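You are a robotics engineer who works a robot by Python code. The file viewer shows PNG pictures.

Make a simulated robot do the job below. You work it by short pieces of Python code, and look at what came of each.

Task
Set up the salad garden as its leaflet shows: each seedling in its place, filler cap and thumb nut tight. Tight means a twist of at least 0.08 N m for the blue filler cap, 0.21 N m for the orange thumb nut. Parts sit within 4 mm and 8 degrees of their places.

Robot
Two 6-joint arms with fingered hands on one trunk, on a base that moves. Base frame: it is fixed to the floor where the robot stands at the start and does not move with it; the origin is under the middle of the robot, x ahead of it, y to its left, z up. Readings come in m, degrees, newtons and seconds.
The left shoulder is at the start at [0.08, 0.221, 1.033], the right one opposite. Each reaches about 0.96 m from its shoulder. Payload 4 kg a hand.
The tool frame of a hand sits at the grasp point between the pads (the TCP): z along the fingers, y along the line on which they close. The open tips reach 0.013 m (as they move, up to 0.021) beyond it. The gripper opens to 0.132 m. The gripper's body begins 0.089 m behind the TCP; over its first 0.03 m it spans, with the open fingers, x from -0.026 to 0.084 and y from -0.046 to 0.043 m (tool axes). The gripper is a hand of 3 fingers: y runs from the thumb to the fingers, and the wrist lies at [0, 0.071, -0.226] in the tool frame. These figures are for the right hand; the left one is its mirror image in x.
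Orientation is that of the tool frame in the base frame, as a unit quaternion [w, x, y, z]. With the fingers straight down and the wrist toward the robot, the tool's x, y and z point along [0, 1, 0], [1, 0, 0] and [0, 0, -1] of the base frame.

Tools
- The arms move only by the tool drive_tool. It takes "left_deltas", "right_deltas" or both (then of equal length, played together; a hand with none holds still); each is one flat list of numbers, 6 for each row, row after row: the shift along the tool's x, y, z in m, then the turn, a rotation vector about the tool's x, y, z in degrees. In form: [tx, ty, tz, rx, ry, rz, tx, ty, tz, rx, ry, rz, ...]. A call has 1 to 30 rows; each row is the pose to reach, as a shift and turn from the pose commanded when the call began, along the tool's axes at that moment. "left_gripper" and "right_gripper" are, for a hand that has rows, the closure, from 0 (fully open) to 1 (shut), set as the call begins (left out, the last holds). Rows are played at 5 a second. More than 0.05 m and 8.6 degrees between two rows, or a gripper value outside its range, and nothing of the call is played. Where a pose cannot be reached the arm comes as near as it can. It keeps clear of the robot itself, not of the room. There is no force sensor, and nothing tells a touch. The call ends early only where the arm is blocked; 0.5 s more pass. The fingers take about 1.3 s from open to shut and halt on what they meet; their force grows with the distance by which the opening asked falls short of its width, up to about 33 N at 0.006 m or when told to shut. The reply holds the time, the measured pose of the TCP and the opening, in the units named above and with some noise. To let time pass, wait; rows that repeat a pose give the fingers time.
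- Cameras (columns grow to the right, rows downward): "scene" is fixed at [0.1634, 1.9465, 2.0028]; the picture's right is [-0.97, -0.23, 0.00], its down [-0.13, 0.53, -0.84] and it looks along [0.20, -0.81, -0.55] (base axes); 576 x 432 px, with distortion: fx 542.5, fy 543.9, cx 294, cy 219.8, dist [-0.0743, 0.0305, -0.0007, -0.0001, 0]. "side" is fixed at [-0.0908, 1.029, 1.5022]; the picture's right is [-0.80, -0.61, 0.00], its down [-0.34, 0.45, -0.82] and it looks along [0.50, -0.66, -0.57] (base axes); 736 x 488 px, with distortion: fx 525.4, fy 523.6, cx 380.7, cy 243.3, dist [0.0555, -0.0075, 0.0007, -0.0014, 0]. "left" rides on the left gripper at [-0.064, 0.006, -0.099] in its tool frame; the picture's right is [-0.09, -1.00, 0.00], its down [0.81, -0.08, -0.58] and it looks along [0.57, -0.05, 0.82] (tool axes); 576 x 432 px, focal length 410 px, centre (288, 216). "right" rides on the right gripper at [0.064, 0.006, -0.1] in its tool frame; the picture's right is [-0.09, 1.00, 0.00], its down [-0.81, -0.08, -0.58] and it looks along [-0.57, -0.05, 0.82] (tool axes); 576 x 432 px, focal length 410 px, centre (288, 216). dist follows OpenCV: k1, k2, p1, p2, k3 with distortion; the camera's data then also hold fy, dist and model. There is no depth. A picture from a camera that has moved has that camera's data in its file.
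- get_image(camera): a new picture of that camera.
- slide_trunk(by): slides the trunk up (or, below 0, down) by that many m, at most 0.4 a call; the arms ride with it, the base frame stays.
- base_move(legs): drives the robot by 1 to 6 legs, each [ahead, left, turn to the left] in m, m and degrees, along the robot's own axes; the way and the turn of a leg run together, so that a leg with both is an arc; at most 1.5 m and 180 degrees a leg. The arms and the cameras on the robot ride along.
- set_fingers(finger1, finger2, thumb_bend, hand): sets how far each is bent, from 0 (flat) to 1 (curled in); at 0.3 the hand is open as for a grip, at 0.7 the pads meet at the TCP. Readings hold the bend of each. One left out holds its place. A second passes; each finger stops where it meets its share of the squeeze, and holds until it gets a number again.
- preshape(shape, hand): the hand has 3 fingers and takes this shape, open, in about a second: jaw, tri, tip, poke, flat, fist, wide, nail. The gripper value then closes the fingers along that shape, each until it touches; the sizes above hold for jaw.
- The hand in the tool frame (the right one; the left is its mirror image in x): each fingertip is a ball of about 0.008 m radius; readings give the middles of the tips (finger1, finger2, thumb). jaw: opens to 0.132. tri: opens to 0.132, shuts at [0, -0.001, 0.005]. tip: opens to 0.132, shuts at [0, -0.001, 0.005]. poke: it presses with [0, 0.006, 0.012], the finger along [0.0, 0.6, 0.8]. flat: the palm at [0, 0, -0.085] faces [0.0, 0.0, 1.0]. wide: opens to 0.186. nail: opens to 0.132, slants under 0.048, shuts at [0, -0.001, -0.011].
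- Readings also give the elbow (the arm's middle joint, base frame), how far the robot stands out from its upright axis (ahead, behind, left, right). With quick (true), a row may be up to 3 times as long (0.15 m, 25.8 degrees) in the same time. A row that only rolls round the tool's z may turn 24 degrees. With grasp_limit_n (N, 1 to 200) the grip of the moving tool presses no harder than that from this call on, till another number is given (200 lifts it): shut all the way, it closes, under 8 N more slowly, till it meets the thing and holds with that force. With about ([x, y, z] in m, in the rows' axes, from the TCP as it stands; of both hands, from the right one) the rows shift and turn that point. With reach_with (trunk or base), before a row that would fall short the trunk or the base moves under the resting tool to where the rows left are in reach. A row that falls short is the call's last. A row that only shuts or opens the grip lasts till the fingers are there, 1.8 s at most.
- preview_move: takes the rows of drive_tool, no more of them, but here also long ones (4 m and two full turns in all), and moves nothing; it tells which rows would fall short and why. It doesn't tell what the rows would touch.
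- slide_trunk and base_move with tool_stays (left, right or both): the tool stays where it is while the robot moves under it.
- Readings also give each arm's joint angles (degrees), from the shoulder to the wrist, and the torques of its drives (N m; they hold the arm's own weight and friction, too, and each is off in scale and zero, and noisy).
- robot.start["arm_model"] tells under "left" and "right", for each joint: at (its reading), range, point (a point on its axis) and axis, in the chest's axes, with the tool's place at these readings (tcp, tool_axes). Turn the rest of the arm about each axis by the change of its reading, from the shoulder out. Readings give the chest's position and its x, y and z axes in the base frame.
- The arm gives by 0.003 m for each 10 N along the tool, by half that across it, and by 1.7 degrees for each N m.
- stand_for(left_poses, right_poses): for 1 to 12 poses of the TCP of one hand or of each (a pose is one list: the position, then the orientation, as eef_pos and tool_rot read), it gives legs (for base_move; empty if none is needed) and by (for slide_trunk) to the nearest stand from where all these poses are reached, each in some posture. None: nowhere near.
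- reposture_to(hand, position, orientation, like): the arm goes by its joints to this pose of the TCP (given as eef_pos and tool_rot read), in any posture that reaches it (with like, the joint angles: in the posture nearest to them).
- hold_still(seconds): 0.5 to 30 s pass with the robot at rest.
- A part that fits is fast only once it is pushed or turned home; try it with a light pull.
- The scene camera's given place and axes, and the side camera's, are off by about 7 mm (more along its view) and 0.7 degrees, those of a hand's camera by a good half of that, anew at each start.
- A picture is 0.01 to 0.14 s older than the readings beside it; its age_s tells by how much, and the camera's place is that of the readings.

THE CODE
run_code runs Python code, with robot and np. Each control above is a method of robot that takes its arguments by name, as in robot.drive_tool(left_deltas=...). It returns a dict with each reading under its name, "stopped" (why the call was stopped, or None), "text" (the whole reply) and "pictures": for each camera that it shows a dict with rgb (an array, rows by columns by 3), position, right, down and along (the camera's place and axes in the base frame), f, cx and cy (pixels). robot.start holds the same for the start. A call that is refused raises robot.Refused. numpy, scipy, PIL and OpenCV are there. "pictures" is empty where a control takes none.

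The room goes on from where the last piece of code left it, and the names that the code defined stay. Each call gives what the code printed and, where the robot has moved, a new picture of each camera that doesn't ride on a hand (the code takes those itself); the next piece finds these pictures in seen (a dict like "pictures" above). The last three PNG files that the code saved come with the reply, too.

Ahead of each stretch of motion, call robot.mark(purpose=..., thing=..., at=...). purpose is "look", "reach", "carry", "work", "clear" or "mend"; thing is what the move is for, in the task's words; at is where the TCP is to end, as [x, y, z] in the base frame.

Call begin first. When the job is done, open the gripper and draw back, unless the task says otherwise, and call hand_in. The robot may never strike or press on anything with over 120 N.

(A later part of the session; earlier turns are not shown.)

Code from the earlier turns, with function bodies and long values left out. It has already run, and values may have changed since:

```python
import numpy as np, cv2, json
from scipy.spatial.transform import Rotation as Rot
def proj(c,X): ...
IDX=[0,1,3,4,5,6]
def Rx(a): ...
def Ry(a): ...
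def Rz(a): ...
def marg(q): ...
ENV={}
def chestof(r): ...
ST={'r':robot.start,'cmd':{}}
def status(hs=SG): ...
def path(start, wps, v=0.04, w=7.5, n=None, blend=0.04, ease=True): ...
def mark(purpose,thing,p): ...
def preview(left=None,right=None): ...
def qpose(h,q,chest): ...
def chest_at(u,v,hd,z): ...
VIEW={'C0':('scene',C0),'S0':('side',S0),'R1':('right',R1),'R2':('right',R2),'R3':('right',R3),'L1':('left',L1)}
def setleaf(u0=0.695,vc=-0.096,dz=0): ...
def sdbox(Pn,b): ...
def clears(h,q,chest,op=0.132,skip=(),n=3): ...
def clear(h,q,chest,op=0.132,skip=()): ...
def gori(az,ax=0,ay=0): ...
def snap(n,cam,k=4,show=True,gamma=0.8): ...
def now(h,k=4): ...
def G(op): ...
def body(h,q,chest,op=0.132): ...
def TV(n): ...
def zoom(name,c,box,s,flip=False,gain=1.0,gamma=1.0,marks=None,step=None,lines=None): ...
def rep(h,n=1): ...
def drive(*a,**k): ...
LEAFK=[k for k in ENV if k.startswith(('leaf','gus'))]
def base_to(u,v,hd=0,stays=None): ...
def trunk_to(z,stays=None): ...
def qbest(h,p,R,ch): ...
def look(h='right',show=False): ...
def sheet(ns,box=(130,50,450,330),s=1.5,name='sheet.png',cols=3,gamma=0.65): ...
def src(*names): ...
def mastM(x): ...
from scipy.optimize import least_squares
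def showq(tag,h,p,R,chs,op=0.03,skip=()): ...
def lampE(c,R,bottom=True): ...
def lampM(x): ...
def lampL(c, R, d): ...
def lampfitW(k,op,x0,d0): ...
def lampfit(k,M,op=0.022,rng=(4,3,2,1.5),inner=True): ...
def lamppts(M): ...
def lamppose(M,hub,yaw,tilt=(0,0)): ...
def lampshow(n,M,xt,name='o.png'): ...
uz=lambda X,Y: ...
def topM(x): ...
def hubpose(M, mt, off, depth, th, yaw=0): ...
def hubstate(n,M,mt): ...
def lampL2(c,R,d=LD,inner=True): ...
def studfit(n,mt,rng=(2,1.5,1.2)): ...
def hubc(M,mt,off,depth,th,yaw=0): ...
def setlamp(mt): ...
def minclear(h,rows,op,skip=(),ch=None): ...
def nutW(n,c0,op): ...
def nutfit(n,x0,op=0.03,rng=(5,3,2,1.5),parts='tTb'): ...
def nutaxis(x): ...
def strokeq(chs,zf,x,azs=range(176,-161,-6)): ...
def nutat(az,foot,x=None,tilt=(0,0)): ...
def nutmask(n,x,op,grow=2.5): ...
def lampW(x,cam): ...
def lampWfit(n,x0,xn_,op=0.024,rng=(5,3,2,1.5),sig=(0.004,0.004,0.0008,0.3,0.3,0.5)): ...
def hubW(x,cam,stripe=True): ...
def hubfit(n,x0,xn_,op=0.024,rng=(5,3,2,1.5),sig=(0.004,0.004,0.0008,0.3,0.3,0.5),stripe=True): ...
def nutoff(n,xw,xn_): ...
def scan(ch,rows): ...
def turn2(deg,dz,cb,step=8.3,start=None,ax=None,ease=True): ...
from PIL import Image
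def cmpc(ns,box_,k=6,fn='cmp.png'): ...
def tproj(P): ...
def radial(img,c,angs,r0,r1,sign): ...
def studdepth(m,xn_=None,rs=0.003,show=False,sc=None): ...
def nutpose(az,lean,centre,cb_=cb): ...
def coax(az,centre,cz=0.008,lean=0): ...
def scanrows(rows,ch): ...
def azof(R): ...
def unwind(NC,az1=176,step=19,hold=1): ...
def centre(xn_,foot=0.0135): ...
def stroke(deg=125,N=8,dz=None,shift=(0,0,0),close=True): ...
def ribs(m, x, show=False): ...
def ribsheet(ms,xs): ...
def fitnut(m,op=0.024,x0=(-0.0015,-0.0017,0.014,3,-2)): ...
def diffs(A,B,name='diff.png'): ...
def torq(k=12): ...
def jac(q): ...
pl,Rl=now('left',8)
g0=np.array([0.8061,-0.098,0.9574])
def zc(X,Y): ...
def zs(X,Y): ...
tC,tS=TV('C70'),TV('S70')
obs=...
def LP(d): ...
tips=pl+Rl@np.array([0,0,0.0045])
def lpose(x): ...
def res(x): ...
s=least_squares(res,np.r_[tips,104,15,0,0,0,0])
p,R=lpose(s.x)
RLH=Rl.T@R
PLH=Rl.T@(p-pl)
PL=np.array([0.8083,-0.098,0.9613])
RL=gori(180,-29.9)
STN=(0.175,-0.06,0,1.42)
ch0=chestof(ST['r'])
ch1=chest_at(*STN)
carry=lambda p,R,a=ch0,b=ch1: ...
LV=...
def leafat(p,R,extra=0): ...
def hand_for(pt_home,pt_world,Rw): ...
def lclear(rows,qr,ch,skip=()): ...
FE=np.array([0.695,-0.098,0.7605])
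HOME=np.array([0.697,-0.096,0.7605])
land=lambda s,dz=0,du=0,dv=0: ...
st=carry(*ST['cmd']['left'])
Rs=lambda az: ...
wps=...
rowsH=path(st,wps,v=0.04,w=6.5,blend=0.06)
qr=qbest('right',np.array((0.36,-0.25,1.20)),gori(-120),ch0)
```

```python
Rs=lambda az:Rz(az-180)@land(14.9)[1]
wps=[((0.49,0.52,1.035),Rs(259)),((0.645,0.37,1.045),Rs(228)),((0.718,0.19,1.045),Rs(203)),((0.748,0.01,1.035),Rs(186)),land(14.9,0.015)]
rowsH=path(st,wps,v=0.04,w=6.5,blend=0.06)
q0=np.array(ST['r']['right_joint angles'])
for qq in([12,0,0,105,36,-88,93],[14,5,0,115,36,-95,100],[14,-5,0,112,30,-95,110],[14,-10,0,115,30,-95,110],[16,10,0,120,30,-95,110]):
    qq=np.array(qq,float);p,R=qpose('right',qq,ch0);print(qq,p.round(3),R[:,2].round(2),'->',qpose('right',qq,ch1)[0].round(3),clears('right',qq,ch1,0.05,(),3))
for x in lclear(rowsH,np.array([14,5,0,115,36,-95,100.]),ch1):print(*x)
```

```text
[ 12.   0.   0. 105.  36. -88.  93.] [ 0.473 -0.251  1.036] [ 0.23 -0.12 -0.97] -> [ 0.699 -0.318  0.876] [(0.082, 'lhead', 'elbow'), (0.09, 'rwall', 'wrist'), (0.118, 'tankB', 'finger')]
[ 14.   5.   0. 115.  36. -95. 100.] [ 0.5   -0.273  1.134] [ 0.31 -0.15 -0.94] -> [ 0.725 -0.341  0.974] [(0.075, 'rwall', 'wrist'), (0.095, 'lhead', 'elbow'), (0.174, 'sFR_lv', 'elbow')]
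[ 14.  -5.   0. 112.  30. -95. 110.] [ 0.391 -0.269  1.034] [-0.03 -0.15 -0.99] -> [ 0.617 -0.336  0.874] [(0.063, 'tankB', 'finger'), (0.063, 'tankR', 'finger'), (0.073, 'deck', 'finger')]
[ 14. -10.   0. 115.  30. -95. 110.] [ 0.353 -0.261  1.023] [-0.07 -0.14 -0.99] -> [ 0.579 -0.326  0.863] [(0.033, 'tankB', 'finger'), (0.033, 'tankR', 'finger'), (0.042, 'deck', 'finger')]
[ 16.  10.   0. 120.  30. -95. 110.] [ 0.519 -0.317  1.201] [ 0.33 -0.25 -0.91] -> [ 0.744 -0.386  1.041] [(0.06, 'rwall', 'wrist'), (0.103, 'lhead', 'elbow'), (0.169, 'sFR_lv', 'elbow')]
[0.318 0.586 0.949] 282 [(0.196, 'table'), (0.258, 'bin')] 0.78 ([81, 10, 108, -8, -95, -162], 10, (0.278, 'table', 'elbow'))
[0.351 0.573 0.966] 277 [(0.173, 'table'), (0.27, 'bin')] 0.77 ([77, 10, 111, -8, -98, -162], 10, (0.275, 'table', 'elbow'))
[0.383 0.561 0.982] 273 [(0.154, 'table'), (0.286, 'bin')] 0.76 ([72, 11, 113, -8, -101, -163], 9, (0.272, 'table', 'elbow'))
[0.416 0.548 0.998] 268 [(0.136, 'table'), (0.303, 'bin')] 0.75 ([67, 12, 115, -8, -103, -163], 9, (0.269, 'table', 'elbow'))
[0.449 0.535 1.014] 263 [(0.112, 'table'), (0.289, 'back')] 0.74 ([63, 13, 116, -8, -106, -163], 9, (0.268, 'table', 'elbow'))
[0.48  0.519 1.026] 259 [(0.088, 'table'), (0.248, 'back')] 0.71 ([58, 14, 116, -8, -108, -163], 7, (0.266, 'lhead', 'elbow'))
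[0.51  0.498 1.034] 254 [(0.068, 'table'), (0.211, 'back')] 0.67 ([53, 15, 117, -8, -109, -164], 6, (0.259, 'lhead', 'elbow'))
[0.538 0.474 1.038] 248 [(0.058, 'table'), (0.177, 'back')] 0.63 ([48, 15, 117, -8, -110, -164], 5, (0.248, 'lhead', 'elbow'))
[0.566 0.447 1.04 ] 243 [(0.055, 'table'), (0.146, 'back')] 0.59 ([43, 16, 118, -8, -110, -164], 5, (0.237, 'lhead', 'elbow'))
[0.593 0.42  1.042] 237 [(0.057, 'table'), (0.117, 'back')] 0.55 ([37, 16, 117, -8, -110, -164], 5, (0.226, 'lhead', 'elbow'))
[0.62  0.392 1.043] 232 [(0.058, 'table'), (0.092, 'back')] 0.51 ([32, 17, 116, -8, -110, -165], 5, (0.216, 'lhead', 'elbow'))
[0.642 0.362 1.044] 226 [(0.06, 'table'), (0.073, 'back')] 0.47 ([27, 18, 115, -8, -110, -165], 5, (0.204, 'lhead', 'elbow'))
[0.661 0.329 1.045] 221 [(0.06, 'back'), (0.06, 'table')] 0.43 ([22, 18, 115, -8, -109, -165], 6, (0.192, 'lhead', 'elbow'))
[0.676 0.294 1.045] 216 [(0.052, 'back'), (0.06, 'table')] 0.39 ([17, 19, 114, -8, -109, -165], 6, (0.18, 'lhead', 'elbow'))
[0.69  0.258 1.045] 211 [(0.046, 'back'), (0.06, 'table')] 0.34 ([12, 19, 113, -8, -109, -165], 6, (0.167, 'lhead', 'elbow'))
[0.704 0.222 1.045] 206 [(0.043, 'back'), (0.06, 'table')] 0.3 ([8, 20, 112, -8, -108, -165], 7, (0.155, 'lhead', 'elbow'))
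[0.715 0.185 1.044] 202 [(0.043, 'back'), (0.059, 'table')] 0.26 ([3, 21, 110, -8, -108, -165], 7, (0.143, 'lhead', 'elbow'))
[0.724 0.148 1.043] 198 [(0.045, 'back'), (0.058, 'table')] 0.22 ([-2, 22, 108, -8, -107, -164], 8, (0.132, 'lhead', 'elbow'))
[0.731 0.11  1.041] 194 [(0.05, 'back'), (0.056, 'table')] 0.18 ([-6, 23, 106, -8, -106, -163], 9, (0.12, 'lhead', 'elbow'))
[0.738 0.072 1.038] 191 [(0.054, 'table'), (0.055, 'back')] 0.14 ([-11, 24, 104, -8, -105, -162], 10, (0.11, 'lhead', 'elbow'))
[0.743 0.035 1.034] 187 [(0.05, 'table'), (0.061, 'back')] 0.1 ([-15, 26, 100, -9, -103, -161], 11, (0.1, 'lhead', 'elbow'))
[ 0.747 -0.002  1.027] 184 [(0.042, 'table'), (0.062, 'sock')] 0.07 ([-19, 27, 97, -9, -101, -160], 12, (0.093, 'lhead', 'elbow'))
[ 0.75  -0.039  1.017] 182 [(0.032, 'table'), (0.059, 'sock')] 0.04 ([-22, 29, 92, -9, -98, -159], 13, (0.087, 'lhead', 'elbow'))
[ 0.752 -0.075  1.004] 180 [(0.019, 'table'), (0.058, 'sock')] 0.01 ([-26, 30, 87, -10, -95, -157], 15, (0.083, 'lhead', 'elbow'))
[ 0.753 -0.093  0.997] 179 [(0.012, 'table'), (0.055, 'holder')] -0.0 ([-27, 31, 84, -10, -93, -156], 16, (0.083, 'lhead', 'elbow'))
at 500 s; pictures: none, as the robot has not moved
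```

```python
from scipy.optimize import minimize
mids=[chest_at(*(np.array([-0.054,-0.004,0.9,1.42])*(1-s)+np.array(STN)*s)) for s in(0.4,0.6,0.8,1)]
XL=np.vstack([leafat(p,R) for p,R in rowsH[-3:]+[land(0)]])
BL=np.vstack([body('left',qbest('left',p,R,ch1),ch1,0.05) for p,R in(rowsH[-1],land(0))])
def parkcl(q):
    B=body('right',q,ch1,0.05)
    return min(clear('right',q,c,0.05)[0] for c in mids),float((np.linalg.norm(XL[:,None]-B[None,:,:3],axis=2)-B[:,3]).min()),float((np.linalg.norm(BL[:,None,:3]-B[None,:,:3],axis=2)-B[:,3]-BL[:,3:]).min())
best=[]
rng_=np.random.default_rng(1)
for i in range(1500):
    q=np.array([rng_.uniform(5,24),rng_.uniform(-15,15),0,rng_.uniform(115,135),rng_.uniform(10,50),rng_.uniform(-103,-80),rng_.uniform(85,130)])
    p,R=qpose('right',q,ch1)
    if p[0]>0.64 or p[2]<0.98: continue
    c=parkcl(q);best.append((round(min(c),3),np.round(c,3),q.round(0),p.round(3),R[:,2].round(2)))
for b in sorted(best,key=lambda b:-b[0])[:8]:print(b)
```

```text
(0.076, array([0.076, 0.1  , 0.203]), array([ 12.,  -5.,   0., 131.,  12., -97., 126.]), array([ 0.615, -0.384,  0.992]), array([ 0.02, -0.38, -0.93]))
(0.073, array([0.073, 0.098, 0.217]), array([ 16.,  -7.,   0., 133.,  19., -90., 128.]), array([ 0.618, -0.382,  0.99 ]), array([ 0.11, -0.27, -0.96]))
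(0.072, array([0.072, 0.087, 0.202]), array([ 12.,  -5.,   0., 131.,  13., -93., 122.]), array([ 0.635, -0.388,  0.999]), array([ 0.12, -0.4 , -0.91]))
(0.07, array([0.07 , 0.099, 0.212]), array([ 16., -12.,   0., 135.,  22., -87., 106.]), array([ 0.626, -0.384,  0.995]), array([ 0.31, -0.38, -0.87]))
(0.064, array([0.064, 0.103, 0.221]), array([ 14., -11.,   0., 134.,  10., -80., 129.]), array([ 0.622, -0.402,  0.992]), array([ 0.17, -0.4 , -0.9 ]))
(0.061, array([0.061, 0.127, 0.205]), array([  11.,   -8.,    0.,  134.,   13., -102.,  120.]), array([ 0.582, -0.375,  0.985]), array([ 0.  , -0.4 , -0.92]))
(0.06, array([0.06 , 0.104, 0.216]), array([ 24., -11.,   0., 134.,  35., -87., 127.]), array([ 0.609, -0.363,  0.987]), array([ 0.2 , -0.06, -0.98]))
(0.054, array([0.054, 0.091, 0.193]), array([ 11., -11.,   0., 133.,  16., -86., 115.]), array([ 0.624, -0.37 ,  0.982]), array([ 0.23, -0.39, -0.89]))
at 500 s; pictures: none, as the robot has not moved
```

```python
STN=(0.175,-0.07,0,1.44);ch1=chest_at(*STN)
carry=lambda p,R,a=ch0,b=ch1:(b[0]+b[1]@a[1].T@(p-a[0]),b[1]@a[1].T@R)
mids=[chest_at(*(np.array([-0.054,-0.004,0.9,1.44])*(1-s)+np.array(STN)*s)) for s in(0,0.4,0.6,0.8,1)]
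BL=np.vstack([body('left',qbest('left',p,R,ch1),ch1,0.05) for p,R in(rowsH[-1],land(0))]);print(qbest('left',*land(0),ch1).round(0))
for pp,az in[((0.37,-0.255,1.18),-145),((0.36,-0.26,1.17),-140),((0.35,-0.26,1.17),-140)]:
    q=qbest('right',np.array(pp),gori(az),ch0);print(pp,az,q.round(0),round(marg(q)),parkcl(q),clears('right',q,ch1,0.05))
pc,Rc=ST['cmd']['right']
rowsP=path((pc,Rc),[(pc+[0.002,0,0.05],gori(-94)),((0.36,-0.26,1.17),gori(-140))],v=0.04,w=7,blend=0.025)
for p,R in rowsP: q=qbest('right',p,R,ch0);print(p.round(3),q.round(0),clears('right',q,ch0,0.05,(),2))
print(preview(right=rowsP))
```

```text
[ -22.   50.    0.   40.   -3.  -81. -159.]
(0.37, -0.255, 1.18) -145 [  16.   -4.    0.  136.   30. -102.  144.] 11 (0.06, 0.1213827313892945, 0.19074339792857575) [(0.078, 'rwall', 'wrist'), (0.125, 'lhead', 'finger'), (0.165, 'door', 'elbow')]
(0.36, -0.26, 1.17) -140 [  18.   -5.    0.  136.   34. -103.  139.] 11 (0.057, 0.13159422800517473, 0.19730345484072118) [(0.069, 'rwall', 'wrist'), (0.118, 'lhead', 'finger'), (0.164, 'door', 'elbow')]
(0.35, -0.26, 1.17) -140 [  19.   -7.    0.  137.   34. -103.  138.] 10 (0.058, 0.14147508750249013, 0.2014191017433816) [(0.069, 'rwall', 'wrist'), (0.113, 'lhead', 'finger'), (0.163, 'door', 'elbow')]
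[ 0.604 -0.116  1.037] [ -3.  32.   0.  61.  38. -90.  96.] [(0.013, 'nut', 'finger'), (0.023, 'stud', 'finger')]
[ 0.595 -0.121  1.068] [ -2.  29.   0.  71.  40. -92. 103.] [(0.04, 'nut', 'finger'), (0.042, 'stud', 'finger')]
[ 0.566 -0.139  1.083] [ -0.  23.   0.  83.  39. -94. 110.] [(0.056, 'nut', 'finger'), (0.057, 'stud', 'finger')]
[ 0.535 -0.157  1.097] [  2.  18.   0.  93.  38. -96. 116.] [(0.078, 'nut', 'finger'), (0.083, 'stud', 'finger')]
[ 0.503 -0.176  1.11 ] [  4.  13.   0. 103.  38. -97. 121.] [(0.101, 'lhead', 'finger'), (0.103, 'larm', 'finger')]
[ 0.471 -0.195  1.123] [  6.   8.   0. 111.  37. -98. 126.] [(0.114, 'lhead', 'finger'), (0.129, 'larm', 'finger')]
[ 0.439 -0.213  1.137] [   9.    4.    0.  119.   36. -100.  131.] [(0.13, 'lhead', 'finger'), (0.16, 'larm', 'finger')]
[ 0.408 -0.232  1.15 ] [  12.   -0.    0.  126.   35. -101.  134.] [(0.15, 'lhead', 'finger'), (0.168, 'rwall', 'wrist')]
[ 0.376 -0.251  1.163] [  16.   -4.    0.  133.   34. -102.  137.] [(0.155, 'rwall', 'wrist'), (0.174, 'lhead', 'finger')]
[ 0.36 -0.26  1.17] [  18.   -5.    0.  136.   34. -103.  139.] [(0.149, 'rwall', 'wrist'), (0.188, 'lhead', 'finger')]
[]
at 500 s; pictures: scene, side
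```

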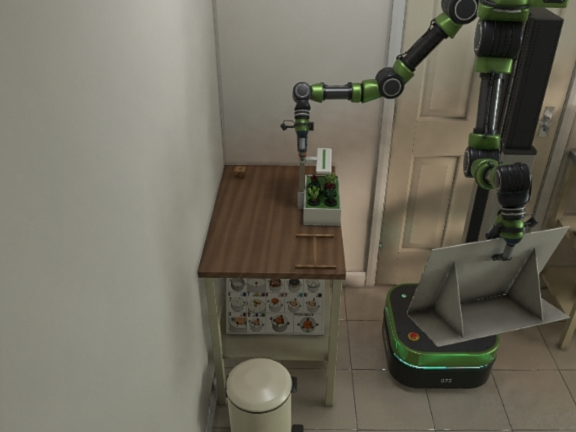

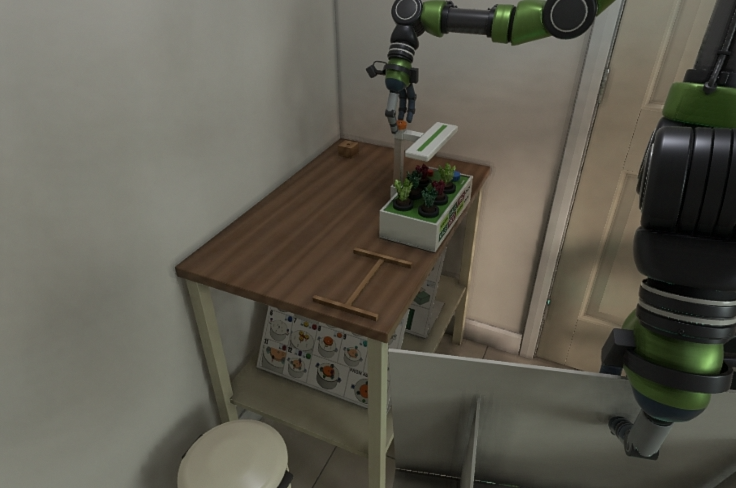

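```python
PK=(np.array((0.37,-0.255,1.185)),gori(-145))
rowsP=path((pc,Rc),[(pc+[0.002,0,0.05],gori(-94)),PK],v=0.04,w=7,blend=0.025);assert not preview(right=rowsP)
mark('clear','thumb nut',PK[0])
r=drive(right=rowsP);status()
n=look('right',True)
```

```text
left p [0.0599 0.6519 1.0998] err mm [-0.3 -0.8 -0.4] rot [-0.2  0.  -0. ] open 0.0 q [83.9, 10.1, 0.0, 106.8, -8.2, -93.9, -162.2]
right p [ 0.3693 -0.2536  1.1859] err mm [-0.7  1.4  0.9] rot [0.1 0.3 0.2] open 0.0507 q [16.2, -3.1, 0.0, 136.7, 30.7, -103.4, 145.2]
t 503.1 stopped None chest [-0.0515  0.0005  1.5798]
at 503 s; pictures: scene, side, last.png
```

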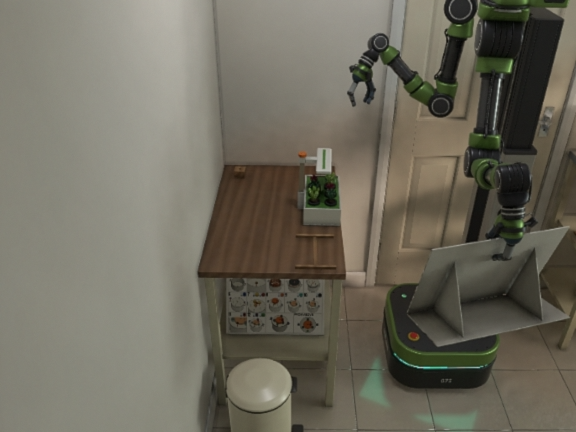

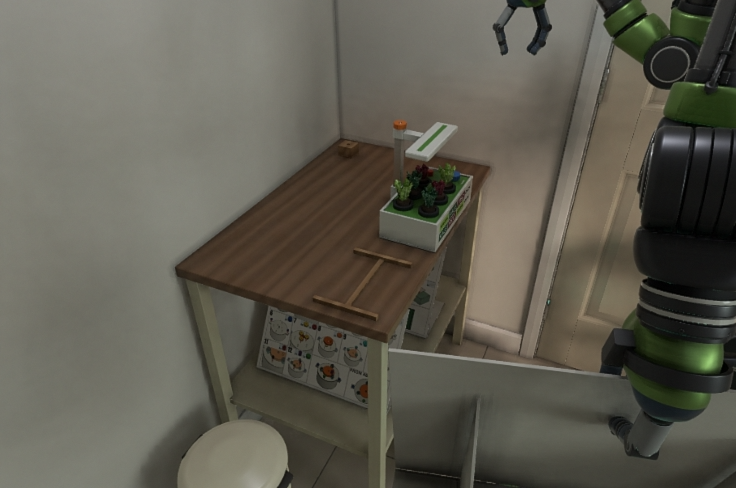

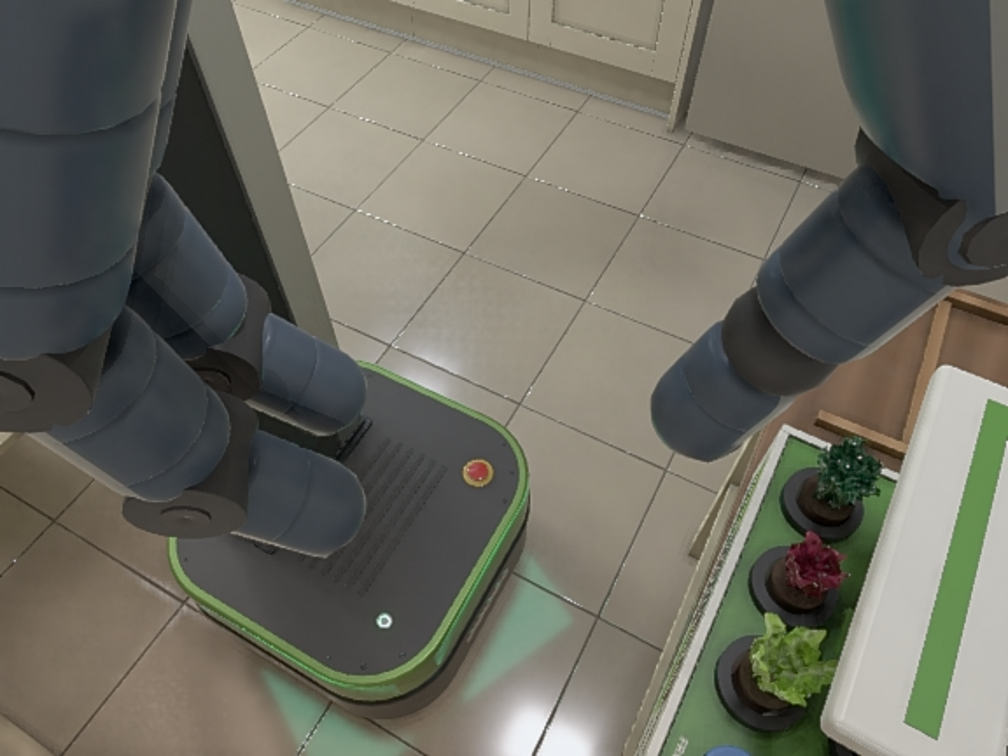

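```python
mark('carry','leaflet',land(0)[0])
r=base_to(0.175,-0.07,0)
c_=chestof(r);q=np.array(r['right_joint angles']);low=(c_[0]-[0,0,c_[0][2]-1.44],c_[1]);print(clears('right',q,low,0.05))
assert clear('right',q,low,0.05)[0]>0.045
r=trunk_to(1.44);status()
nl=look('left',True)
```

```text
base [ 0.1786 -0.065   0.1   ] None
[(0.084, 'rwall', 'wrist'), (0.121, 'lhead', 'finger'), (0.167, 'nut', 'finger')]
trunk 1.4408 None
left p [0.2969 0.585  0.9603] err mm [ 0.1 -0.8 -0.4] rot [-0.  0. -0.] open 0.0 q [84.0, 10.0, 0.0, 106.9, -8.2, -93.9, -162.2]
right p [ 0.5947 -0.3237  1.0463] err mm [-0.5 -0.   0.1] rot [-0.  -0.1 -0. ] open 0.0507 q [16.1, -3.1, 0.0, 136.7, 30.7, -103.5, 145.3]
t 508.2 stopped None chest [ 0.1765 -0.063   1.4408]
at 508 s; pictures: scene, side, last.png
```

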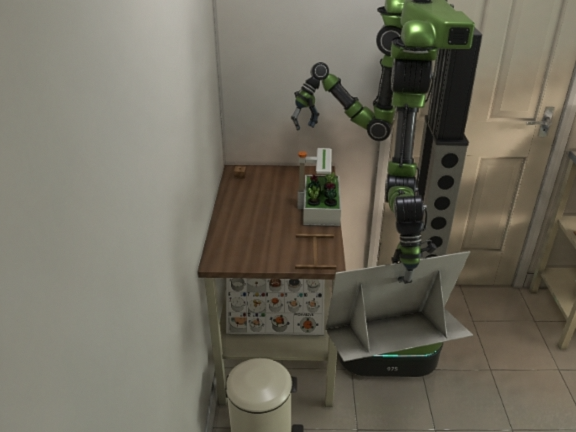

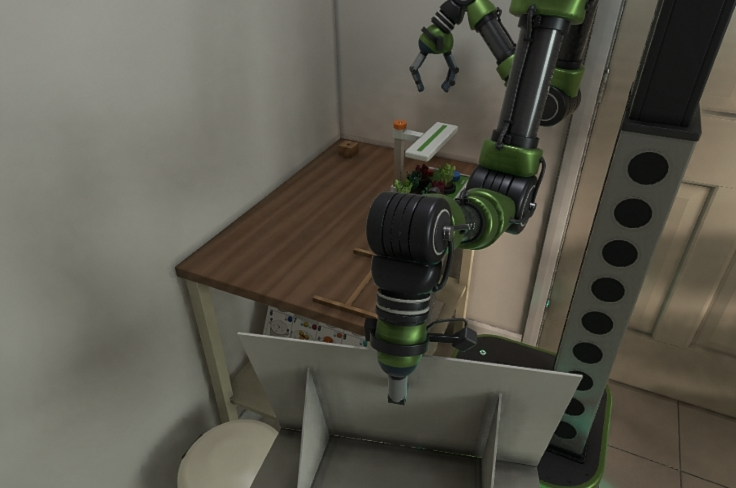

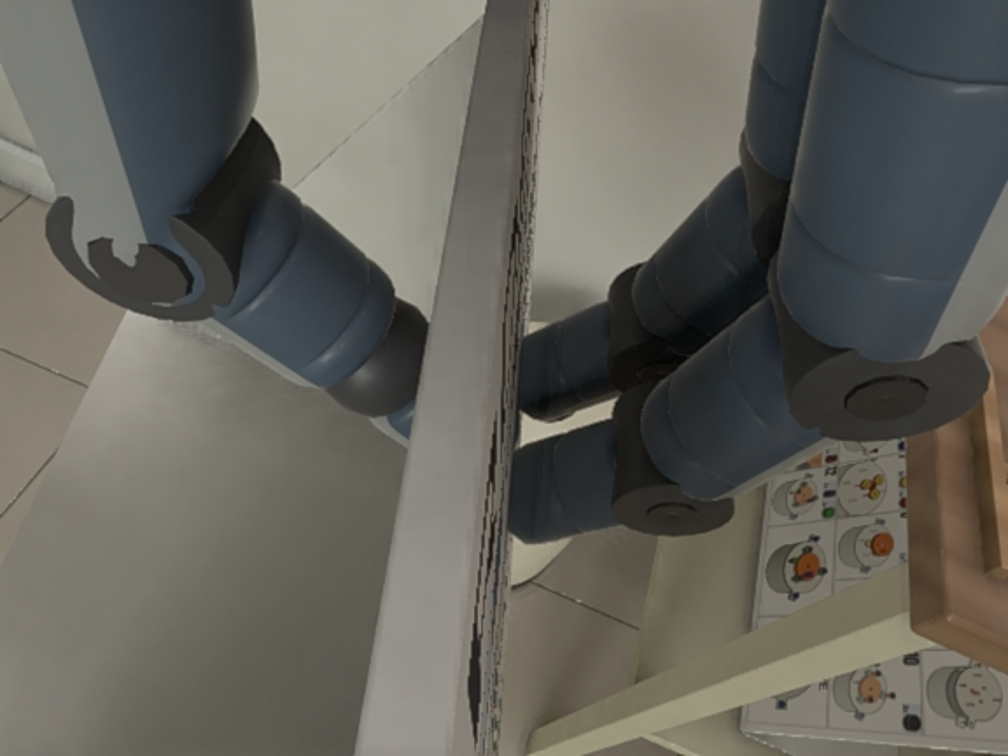

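```python
ch1=chestof(ST['r']);qr=np.array(ST['r']['right_joint angles'])
wps=[((0.49,0.52,1.04),Rs(259)),((0.642,0.37,1.047),Rs(228)),((0.714,0.19,1.045),Rs(203)),((0.746,0.01,1.035),Rs(186)),land(14.9,0.018)]
rowsH=path(ST['cmd']['left'],wps,v=0.04,w=6.5,blend=0.06,n=30)
for x in lclear(rowsH,qr,ch1)[::2]+lclear(rowsH[-1:],qr,ch1):print(*x)
print(min(min(float(sdbox(leafat(p,R,e),ENV[k]).min()) for k in('mast','sock','tankB','nut','lhub','sBL_lv')) for p,R in rowsH for e in(-5,0)))
print(preview(left=rowsH))
```

```text
[0.311 0.581 0.966] 282 [(0.194, 'table'), (0.275, 'bin')] 0.76 ([82, 10, 108, -8, -95, -162], 10, (0.29, 'lhead', 'elbow'))
[0.367 0.562 0.989] 275 [(0.158, 'table'), (0.293, 'bin')] 0.75 ([74, 10, 112, -8, -99, -162], 10, (0.28, 'lhead', 'elbow'))
[0.423 0.543 1.012] 267 [(0.13, 'table'), (0.317, 'bin')] 0.74 ([66, 12, 114, -8, -102, -162], 10, (0.274, 'lhead', 'elbow'))
[0.477 0.52  1.032] 259 [(0.093, 'table'), (0.252, 'back')] 0.73 ([58, 14, 115, -8, -105, -163], 9, (0.267, 'lhead', 'elbow'))
[0.526 0.484 1.041] 250 [(0.067, 'table'), (0.191, 'back')] 0.68 ([50, 15, 115, -8, -107, -163], 8, (0.253, 'lhead', 'elbow'))
[0.571 0.44  1.044] 241 [(0.059, 'table'), (0.14, 'back')] 0.61 ([41, 15, 116, -8, -107, -164], 8, (0.236, 'lhead', 'elbow'))
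[0.615 0.395 1.046] 232 [(0.061, 'table'), (0.096, 'back')] 0.55 ([33, 16, 114, -8, -107, -165], 7, (0.219, 'lhead', 'elbow'))
[0.65  0.344 1.046] 223 [(0.062, 'table'), (0.068, 'back')] 0.49 ([25, 17, 113, -7, -106, -165], 7, (0.202, 'lhead', 'elbow'))
[0.675 0.286 1.046] 215 [(0.054, 'back'), (0.061, 'table')] 0.42 ([17, 17, 113, -7, -106, -165], 7, (0.183, 'lhead', 'elbow'))
[0.698 0.227 1.045] 207 [(0.047, 'back'), (0.06, 'table')] 0.36 ([9, 18, 111, -7, -105, -165], 7, (0.164, 'lhead', 'elbow'))
[0.717 0.167 1.043] 200 [(0.048, 'back'), (0.059, 'table')] 0.3 ([1, 20, 108, -8, -104, -164], 8, (0.147, 'lhead', 'elbow'))
[0.729 0.105 1.04 ] 194 [(0.054, 'back'), (0.055, 'table')] 0.24 ([-7, 21, 105, -8, -103, -163], 9, (0.13, 'lhead', 'elbow'))
[0.74  0.043 1.036] 188 [(0.051, 'table'), (0.062, 'back')] 0.18 ([-14, 24, 100, -8, -101, -162], 10, (0.115, 'lhead', 'elbow'))
[ 0.747 -0.018  1.024] 183 [(0.039, 'table'), (0.06, 'sock')] 0.14 ([-20, 27, 93, -9, -97, -160], 12, (0.104, 'lhead', 'elbow'))
[ 0.752 -0.078  1.005] 180 [(0.02, 'table'), (0.057, 'sock')] 0.12 ([-26, 29, 85, -10, -92, -157], 15, (0.099, 'lhead', 'elbow'))
[ 0.753 -0.093  1.   ] 179 [(0.015, 'table'), (0.056, 'holder')] 0.12 ([-27, 30, 83, -10, -91, -156], 16, (0.099, 'lhead', 'elbow'))
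0.05743955625984337
[]
at 508 s; pictures: scene, side
```

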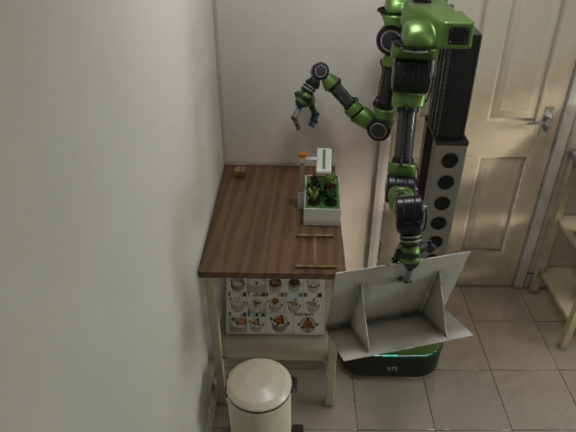

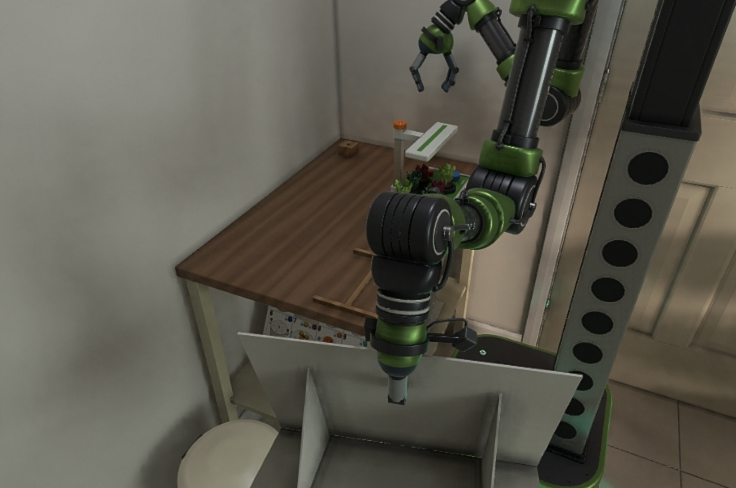

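```python
mark('carry','leaflet',land(0)[0])
r=drive(left=rowsH);status(['left'])
nl2=look('left',True)
snap('S71','side',show=False);snap('C71','scene',show=False)
def leaflines(pose):
    p,R=pose;Rw=R@RLH;tp=p+R@PLH;W=lambda a:(np.array(a,float)-g0)@Rw.T+tp
    return [W([[0.695,-0.308,0.762],[0.845,-0.308,1.026],[0.845,0.112,1.026],[0.695,0.112,0.762],[0.695,-0.308,0.762]]),W([[0.695,0.112,0.762],[0.887,0.112,0.762],[0.887,-0.308,0.762]])]
def overl(pose,a='S71',b='C71'):
    L=leaflines(pose);A=zoom('/tmp/_t.png',VIEW[a][1],(200,70,500,290),3.2,gamma=0.7,lines=[proj(TV(a),l) for l in L]);B=zoom('/tmp/_t.png',VIEW[b][1],(200,100,360,290),3.7,gamma=0.7,lines=[proj(TV(b),l) for l in L])
    im=Image.new('RGB',(A.width+B.width,A.height));im.paste(A,(0,0));im.paste(B,(A.width,0));im.save('ov.png')
overl(now('left',4))
```

```text
left p [ 0.756  -0.0908  0.9986] err mm [ 2.8  2.4 -1.5] rot [-0.1  0.   0.2] open 0.0 q [-26.5, 29.9, 0.0, 83.7, -9.6, -91.3, -156.6]
t 515.6 stopped None chest [ 0.1791 -0.0669  1.4407]
at 516 s; pictures: scene, side, last.png, ov.png
```

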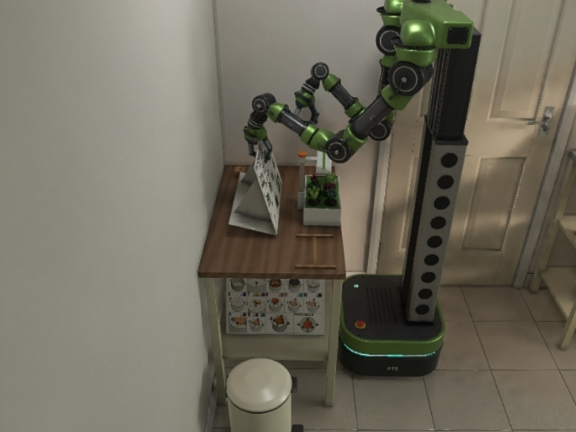

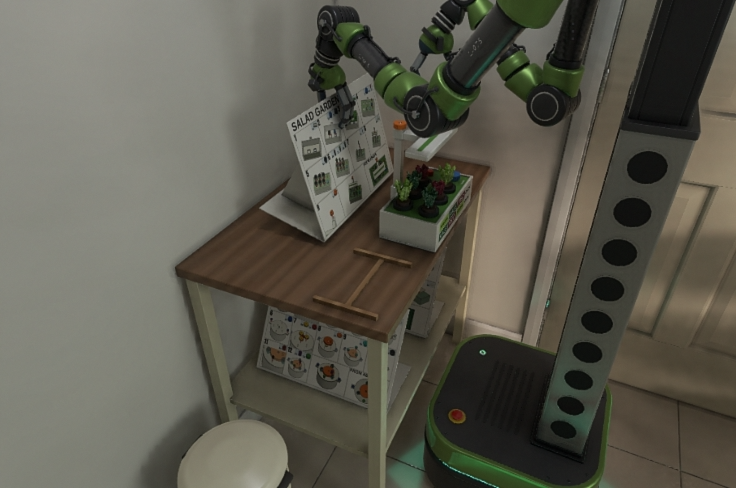

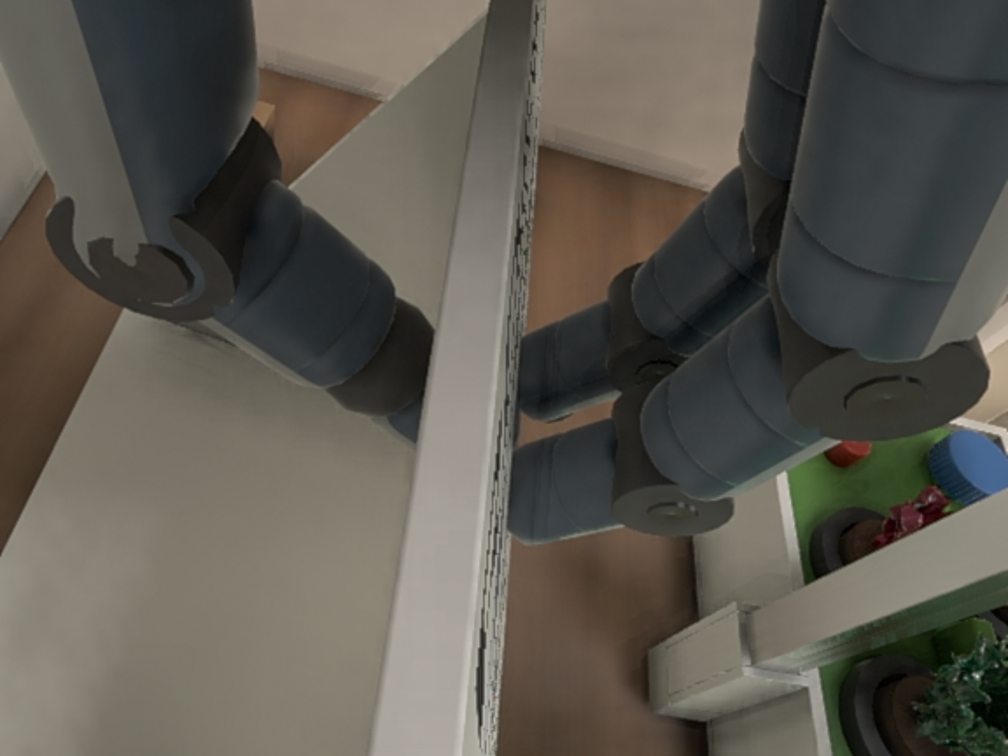

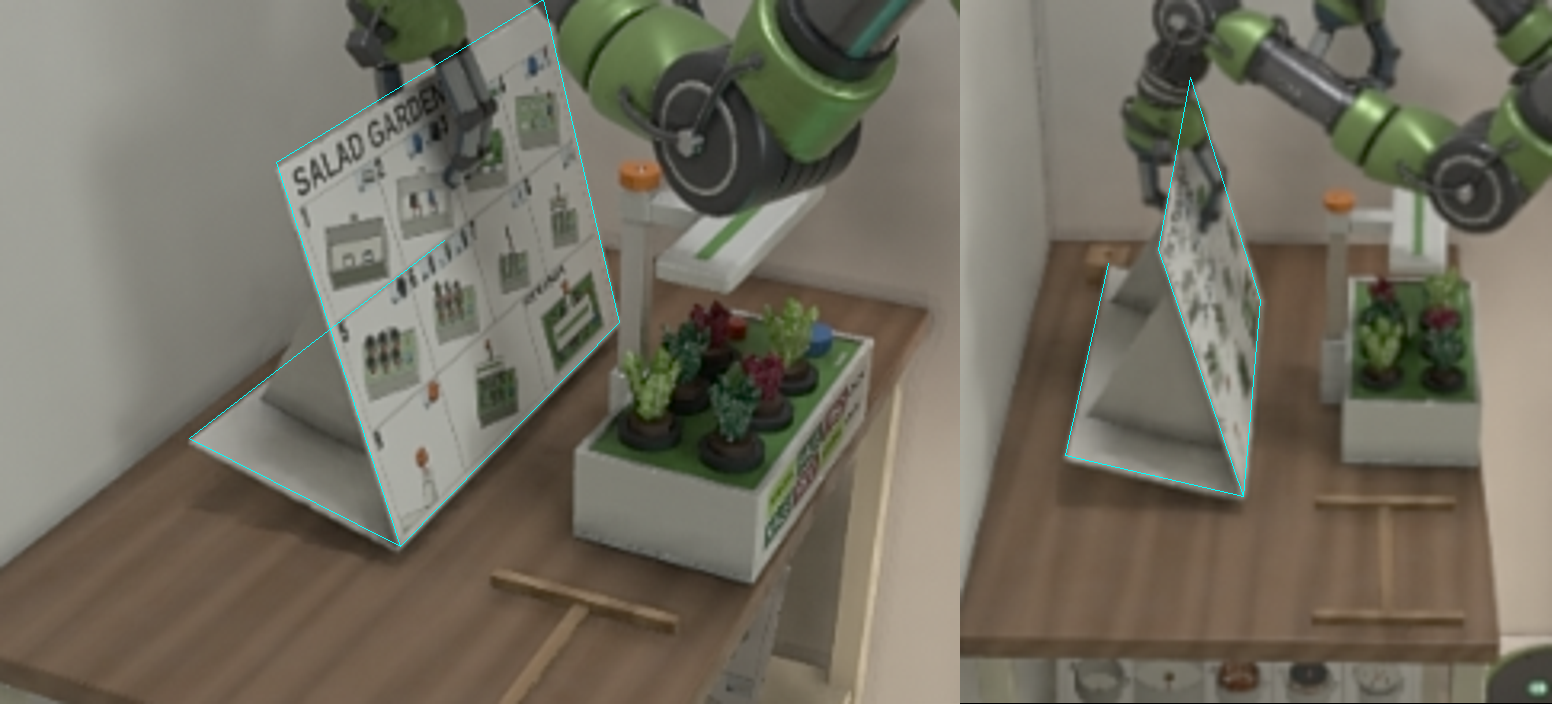

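```python
ST['cmd']['left']=now('left',6)
rows=[land(14.0,0.012),land(12.5,0.005),land(10.5,0.002),land(8,0.0015),land(5.5,0.0015),land(3,0.0012),land(1,0.001),land(0,0.0005)]
assert not preview(left=rows)
mark('carry','leaflet',rows[-1][0])
T0=ST['r']['left_joint torques'];r=drive(left=rows);status(['left']);print(T0,r['left_joint torques'])
nl3=look('left',True);snap('S72','side',show=False);snap('C72','scene',show=False)
overl(land(0),'S72','C72')
```

```text
left p [ 0.8073 -0.0957  0.9623] err mm [-1.  -2.5  1.6] rot [ 0.3 -0.2 -0.3] open 0.0 q [-22.7, 49.1, 0.0, 42.4, -3.0, -82.2, -158.6]
t 517.7 stopped None chest [ 0.1796 -0.0671  1.4406]
[0.09, 20.68, -0.1, 9.27, -0.13, 0.15, -0.03] [0.13, 24.18, -0.1, 8.79, -0.07, 0.09, 0.04]
at 518 s; pictures: scene, side, last.png, ov.png
```

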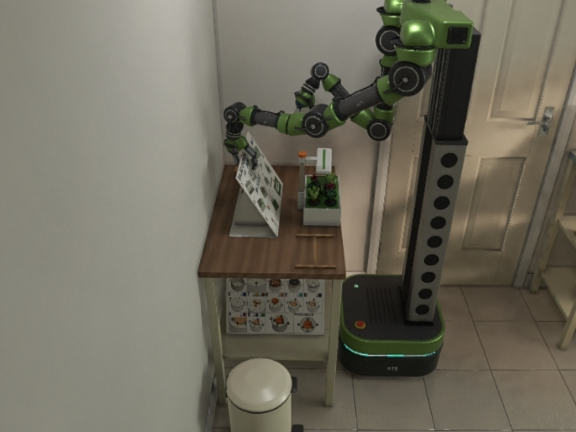

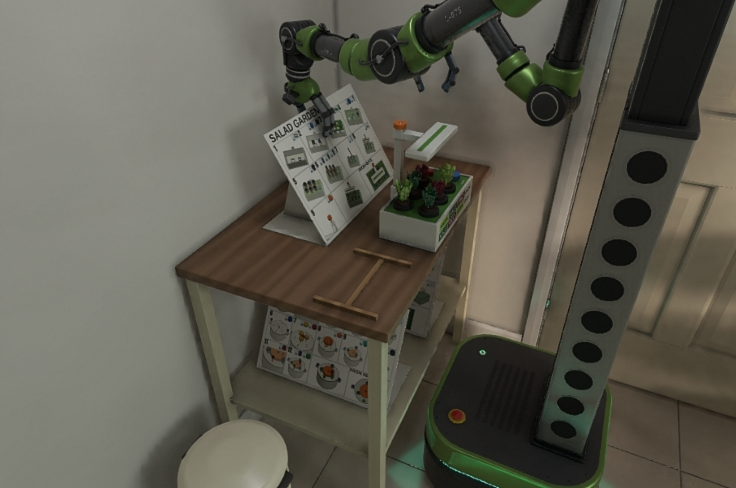

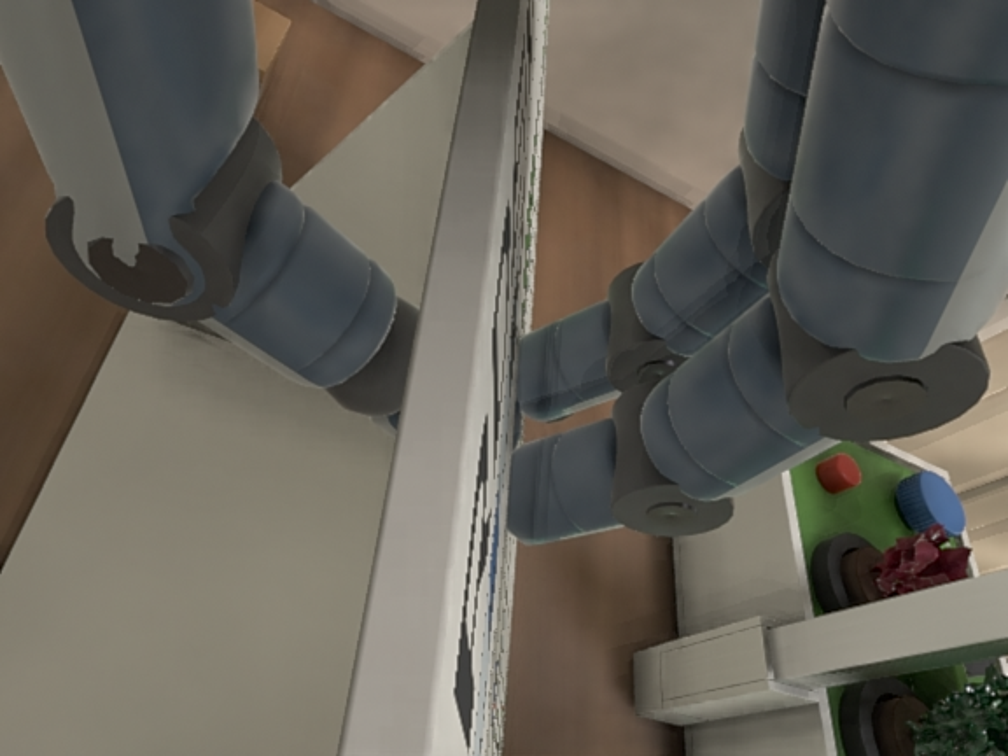

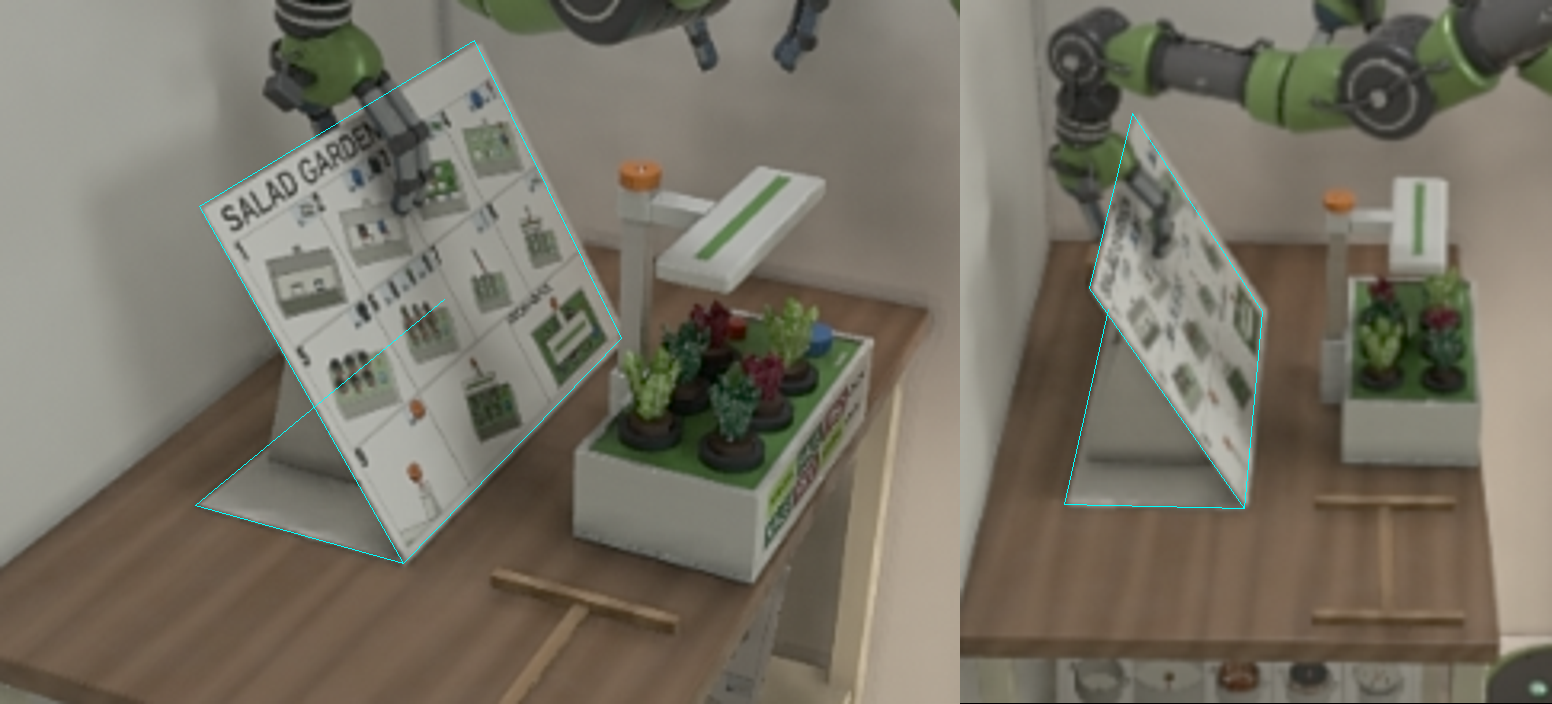

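```python
setleaf();ch1=chestof(ST['r']);pc,Rc=ST['cmd']['left']
wps=[(pc+[0.024,0,0.045],gori(180,-26)),((0.838,-0.09,1.075),gori(181,-16)),((0.74,-0.02,1.125),gori(188,-16))]
rowsO=path((pc,Rc),wps,v=0.03,w=6,blend=0.02)
for p,R in [(pc,Rc)]+rowsO: q=qbest('left',p,R,ch1);print(p.round(3),q[IDX].round(0),round(marg(q)),clears('left',q,ch1,0.07,(),3))
print(preview(left=rowsO))
```

```text
[ 0.808 -0.093  0.961] [ -22.   50.   40.   -3.  -81. -159.] 13 [(0.01, 'leaf', 'palm'), (0.058, 'back', 'palm'), (0.082, 'gusL2', 'cam')]
[ 0.815 -0.093  0.973] [ -22.   50.   42.   -3.  -82. -158.] 14 [(0.024, 'leaf', 'palm'), (0.054, 'back', 'palm'), (0.094, 'gusL2', 'cam')]
[ 0.827 -0.093  0.998] [ -22.   50.   46.   -5.  -84. -158.] 14 [(0.03, 'leaf', 'finger'), (0.047, 'back', 'palm'), (0.113, 'gusL2', 'finger')]
[ 0.834 -0.092  1.024] [ -22.   49.   54.   -6.  -87. -158.] 14 [(0.022, 'leaf', 'finger'), (0.047, 'back', 'palm'), (0.118, 'gusL2', 'finger')]
[ 0.836 -0.091  1.052] [ -23.   47.   62.   -8.  -90. -158.] 14 [(0.021, 'leaf', 'finger'), (0.052, 'back', 'palm'), (0.129, 'gusL2', 'finger')]
[ 0.831 -0.086  1.075] [ -23.   45.   70.   -9.  -93. -158.] 14 [(0.034, 'leaf', 'finger'), (0.063, 'back', 'palm'), (0.137, 'gusL2', 'finger')]
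[ 0.813 -0.072  1.088] [ -23.   42.   78.  -10.  -97. -158.] 14 [(0.039, 'leaf', 'finger'), (0.082, 'back', 'palm'), (0.133, 'gusL2', 'finger')]
[ 0.792 -0.057  1.098] [ -22.   39.   85.  -11. -102. -158.] 13 [(0.049, 'leaf', 'finger'), (0.102, 'back', 'palm'), (0.129, 'lhead', 'elbow')]
[ 0.771 -0.042  1.109] [ -21.   37.   92.  -11. -106. -158.] 9 [(0.066, 'leaf', 'finger'), (0.12, 'lhead', 'elbow'), (0.123, 'back', 'palm')]
[ 0.75  -0.027  1.12 ] [ -21.   34.   98.  -12. -110. -158.] 5 [(0.085, 'leaf', 'finger'), (0.114, 'lhead', 'elbow'), (0.136, 'gusL2', 'finger')]
[ 0.74  -0.02   1.125] [ -20.   33.  101.  -12. -112. -159.] 3 [(0.096, 'leaf', 'finger'), (0.112, 'lhead', 'elbow'), (0.141, 'gusL2', 'finger')]
[]
at 518 s; pictures: scene, side
```

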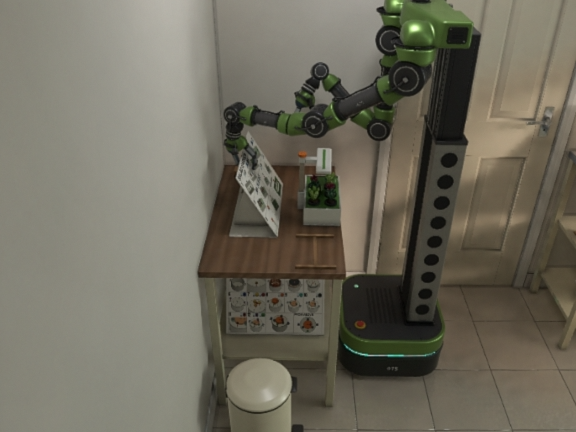

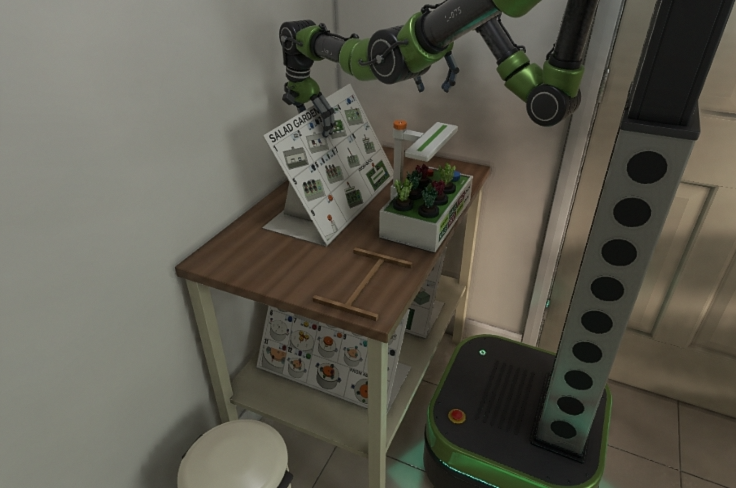

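```python
wps=[(pc+[0.024,0,0.045],gori(180,-26)),((0.838,-0.09,1.075),gori(181,-15)),((0.72,0.06,1.14),gori(197,0))]
rowsO=path((pc,Rc),wps,v=0.033,w=6,blend=0.02)
print(minclear('left',rowsO,0.075),qbest('left',*rowsO[-1],ch1).round(0));assert not preview(left=rowsO)
mark('clear','leaflet',rowsO[-1][0])
r=drive(left=rep('left',1)+rowsO,lg=G(0.075));status()
snap('S73','side',show=False);snap('C73','scene',show=False);overl(land(0),'S73','C73')
nl4=look('left',False);nr4=look('right',False);sheet([nl4,nr4],box=(0,0,576,432),s=1.35,cols=2,gamma=0.8)
```

```text
((0.021, 'leaf', 'finger', 2, 14), 7) [ -16.   23.    0.  121.  -22. -108. -160.]
left p [0.717  0.0595 1.1418] err mm [-3.  -0.5  1.8] rot [ 0.  -0.2 -0.3] open 0.0753 q [-16.8, 22.9, 0.0, 122.2, -21.9, -108.4, -160.6]
right p [ 0.5956 -0.3253  1.0461] err mm [ 0.4 -1.5 -0.1] rot [ 0.1 -0.  -0. ] open 0.0507 q [16.2, -3.3, 0.0, 136.9, 30.7, -103.4, 145.2]
t 521.8 stopped None chest [ 0.1792 -0.0661  1.4397]
at 522 s; pictures: scene, side, ov.png, sheet.png
```

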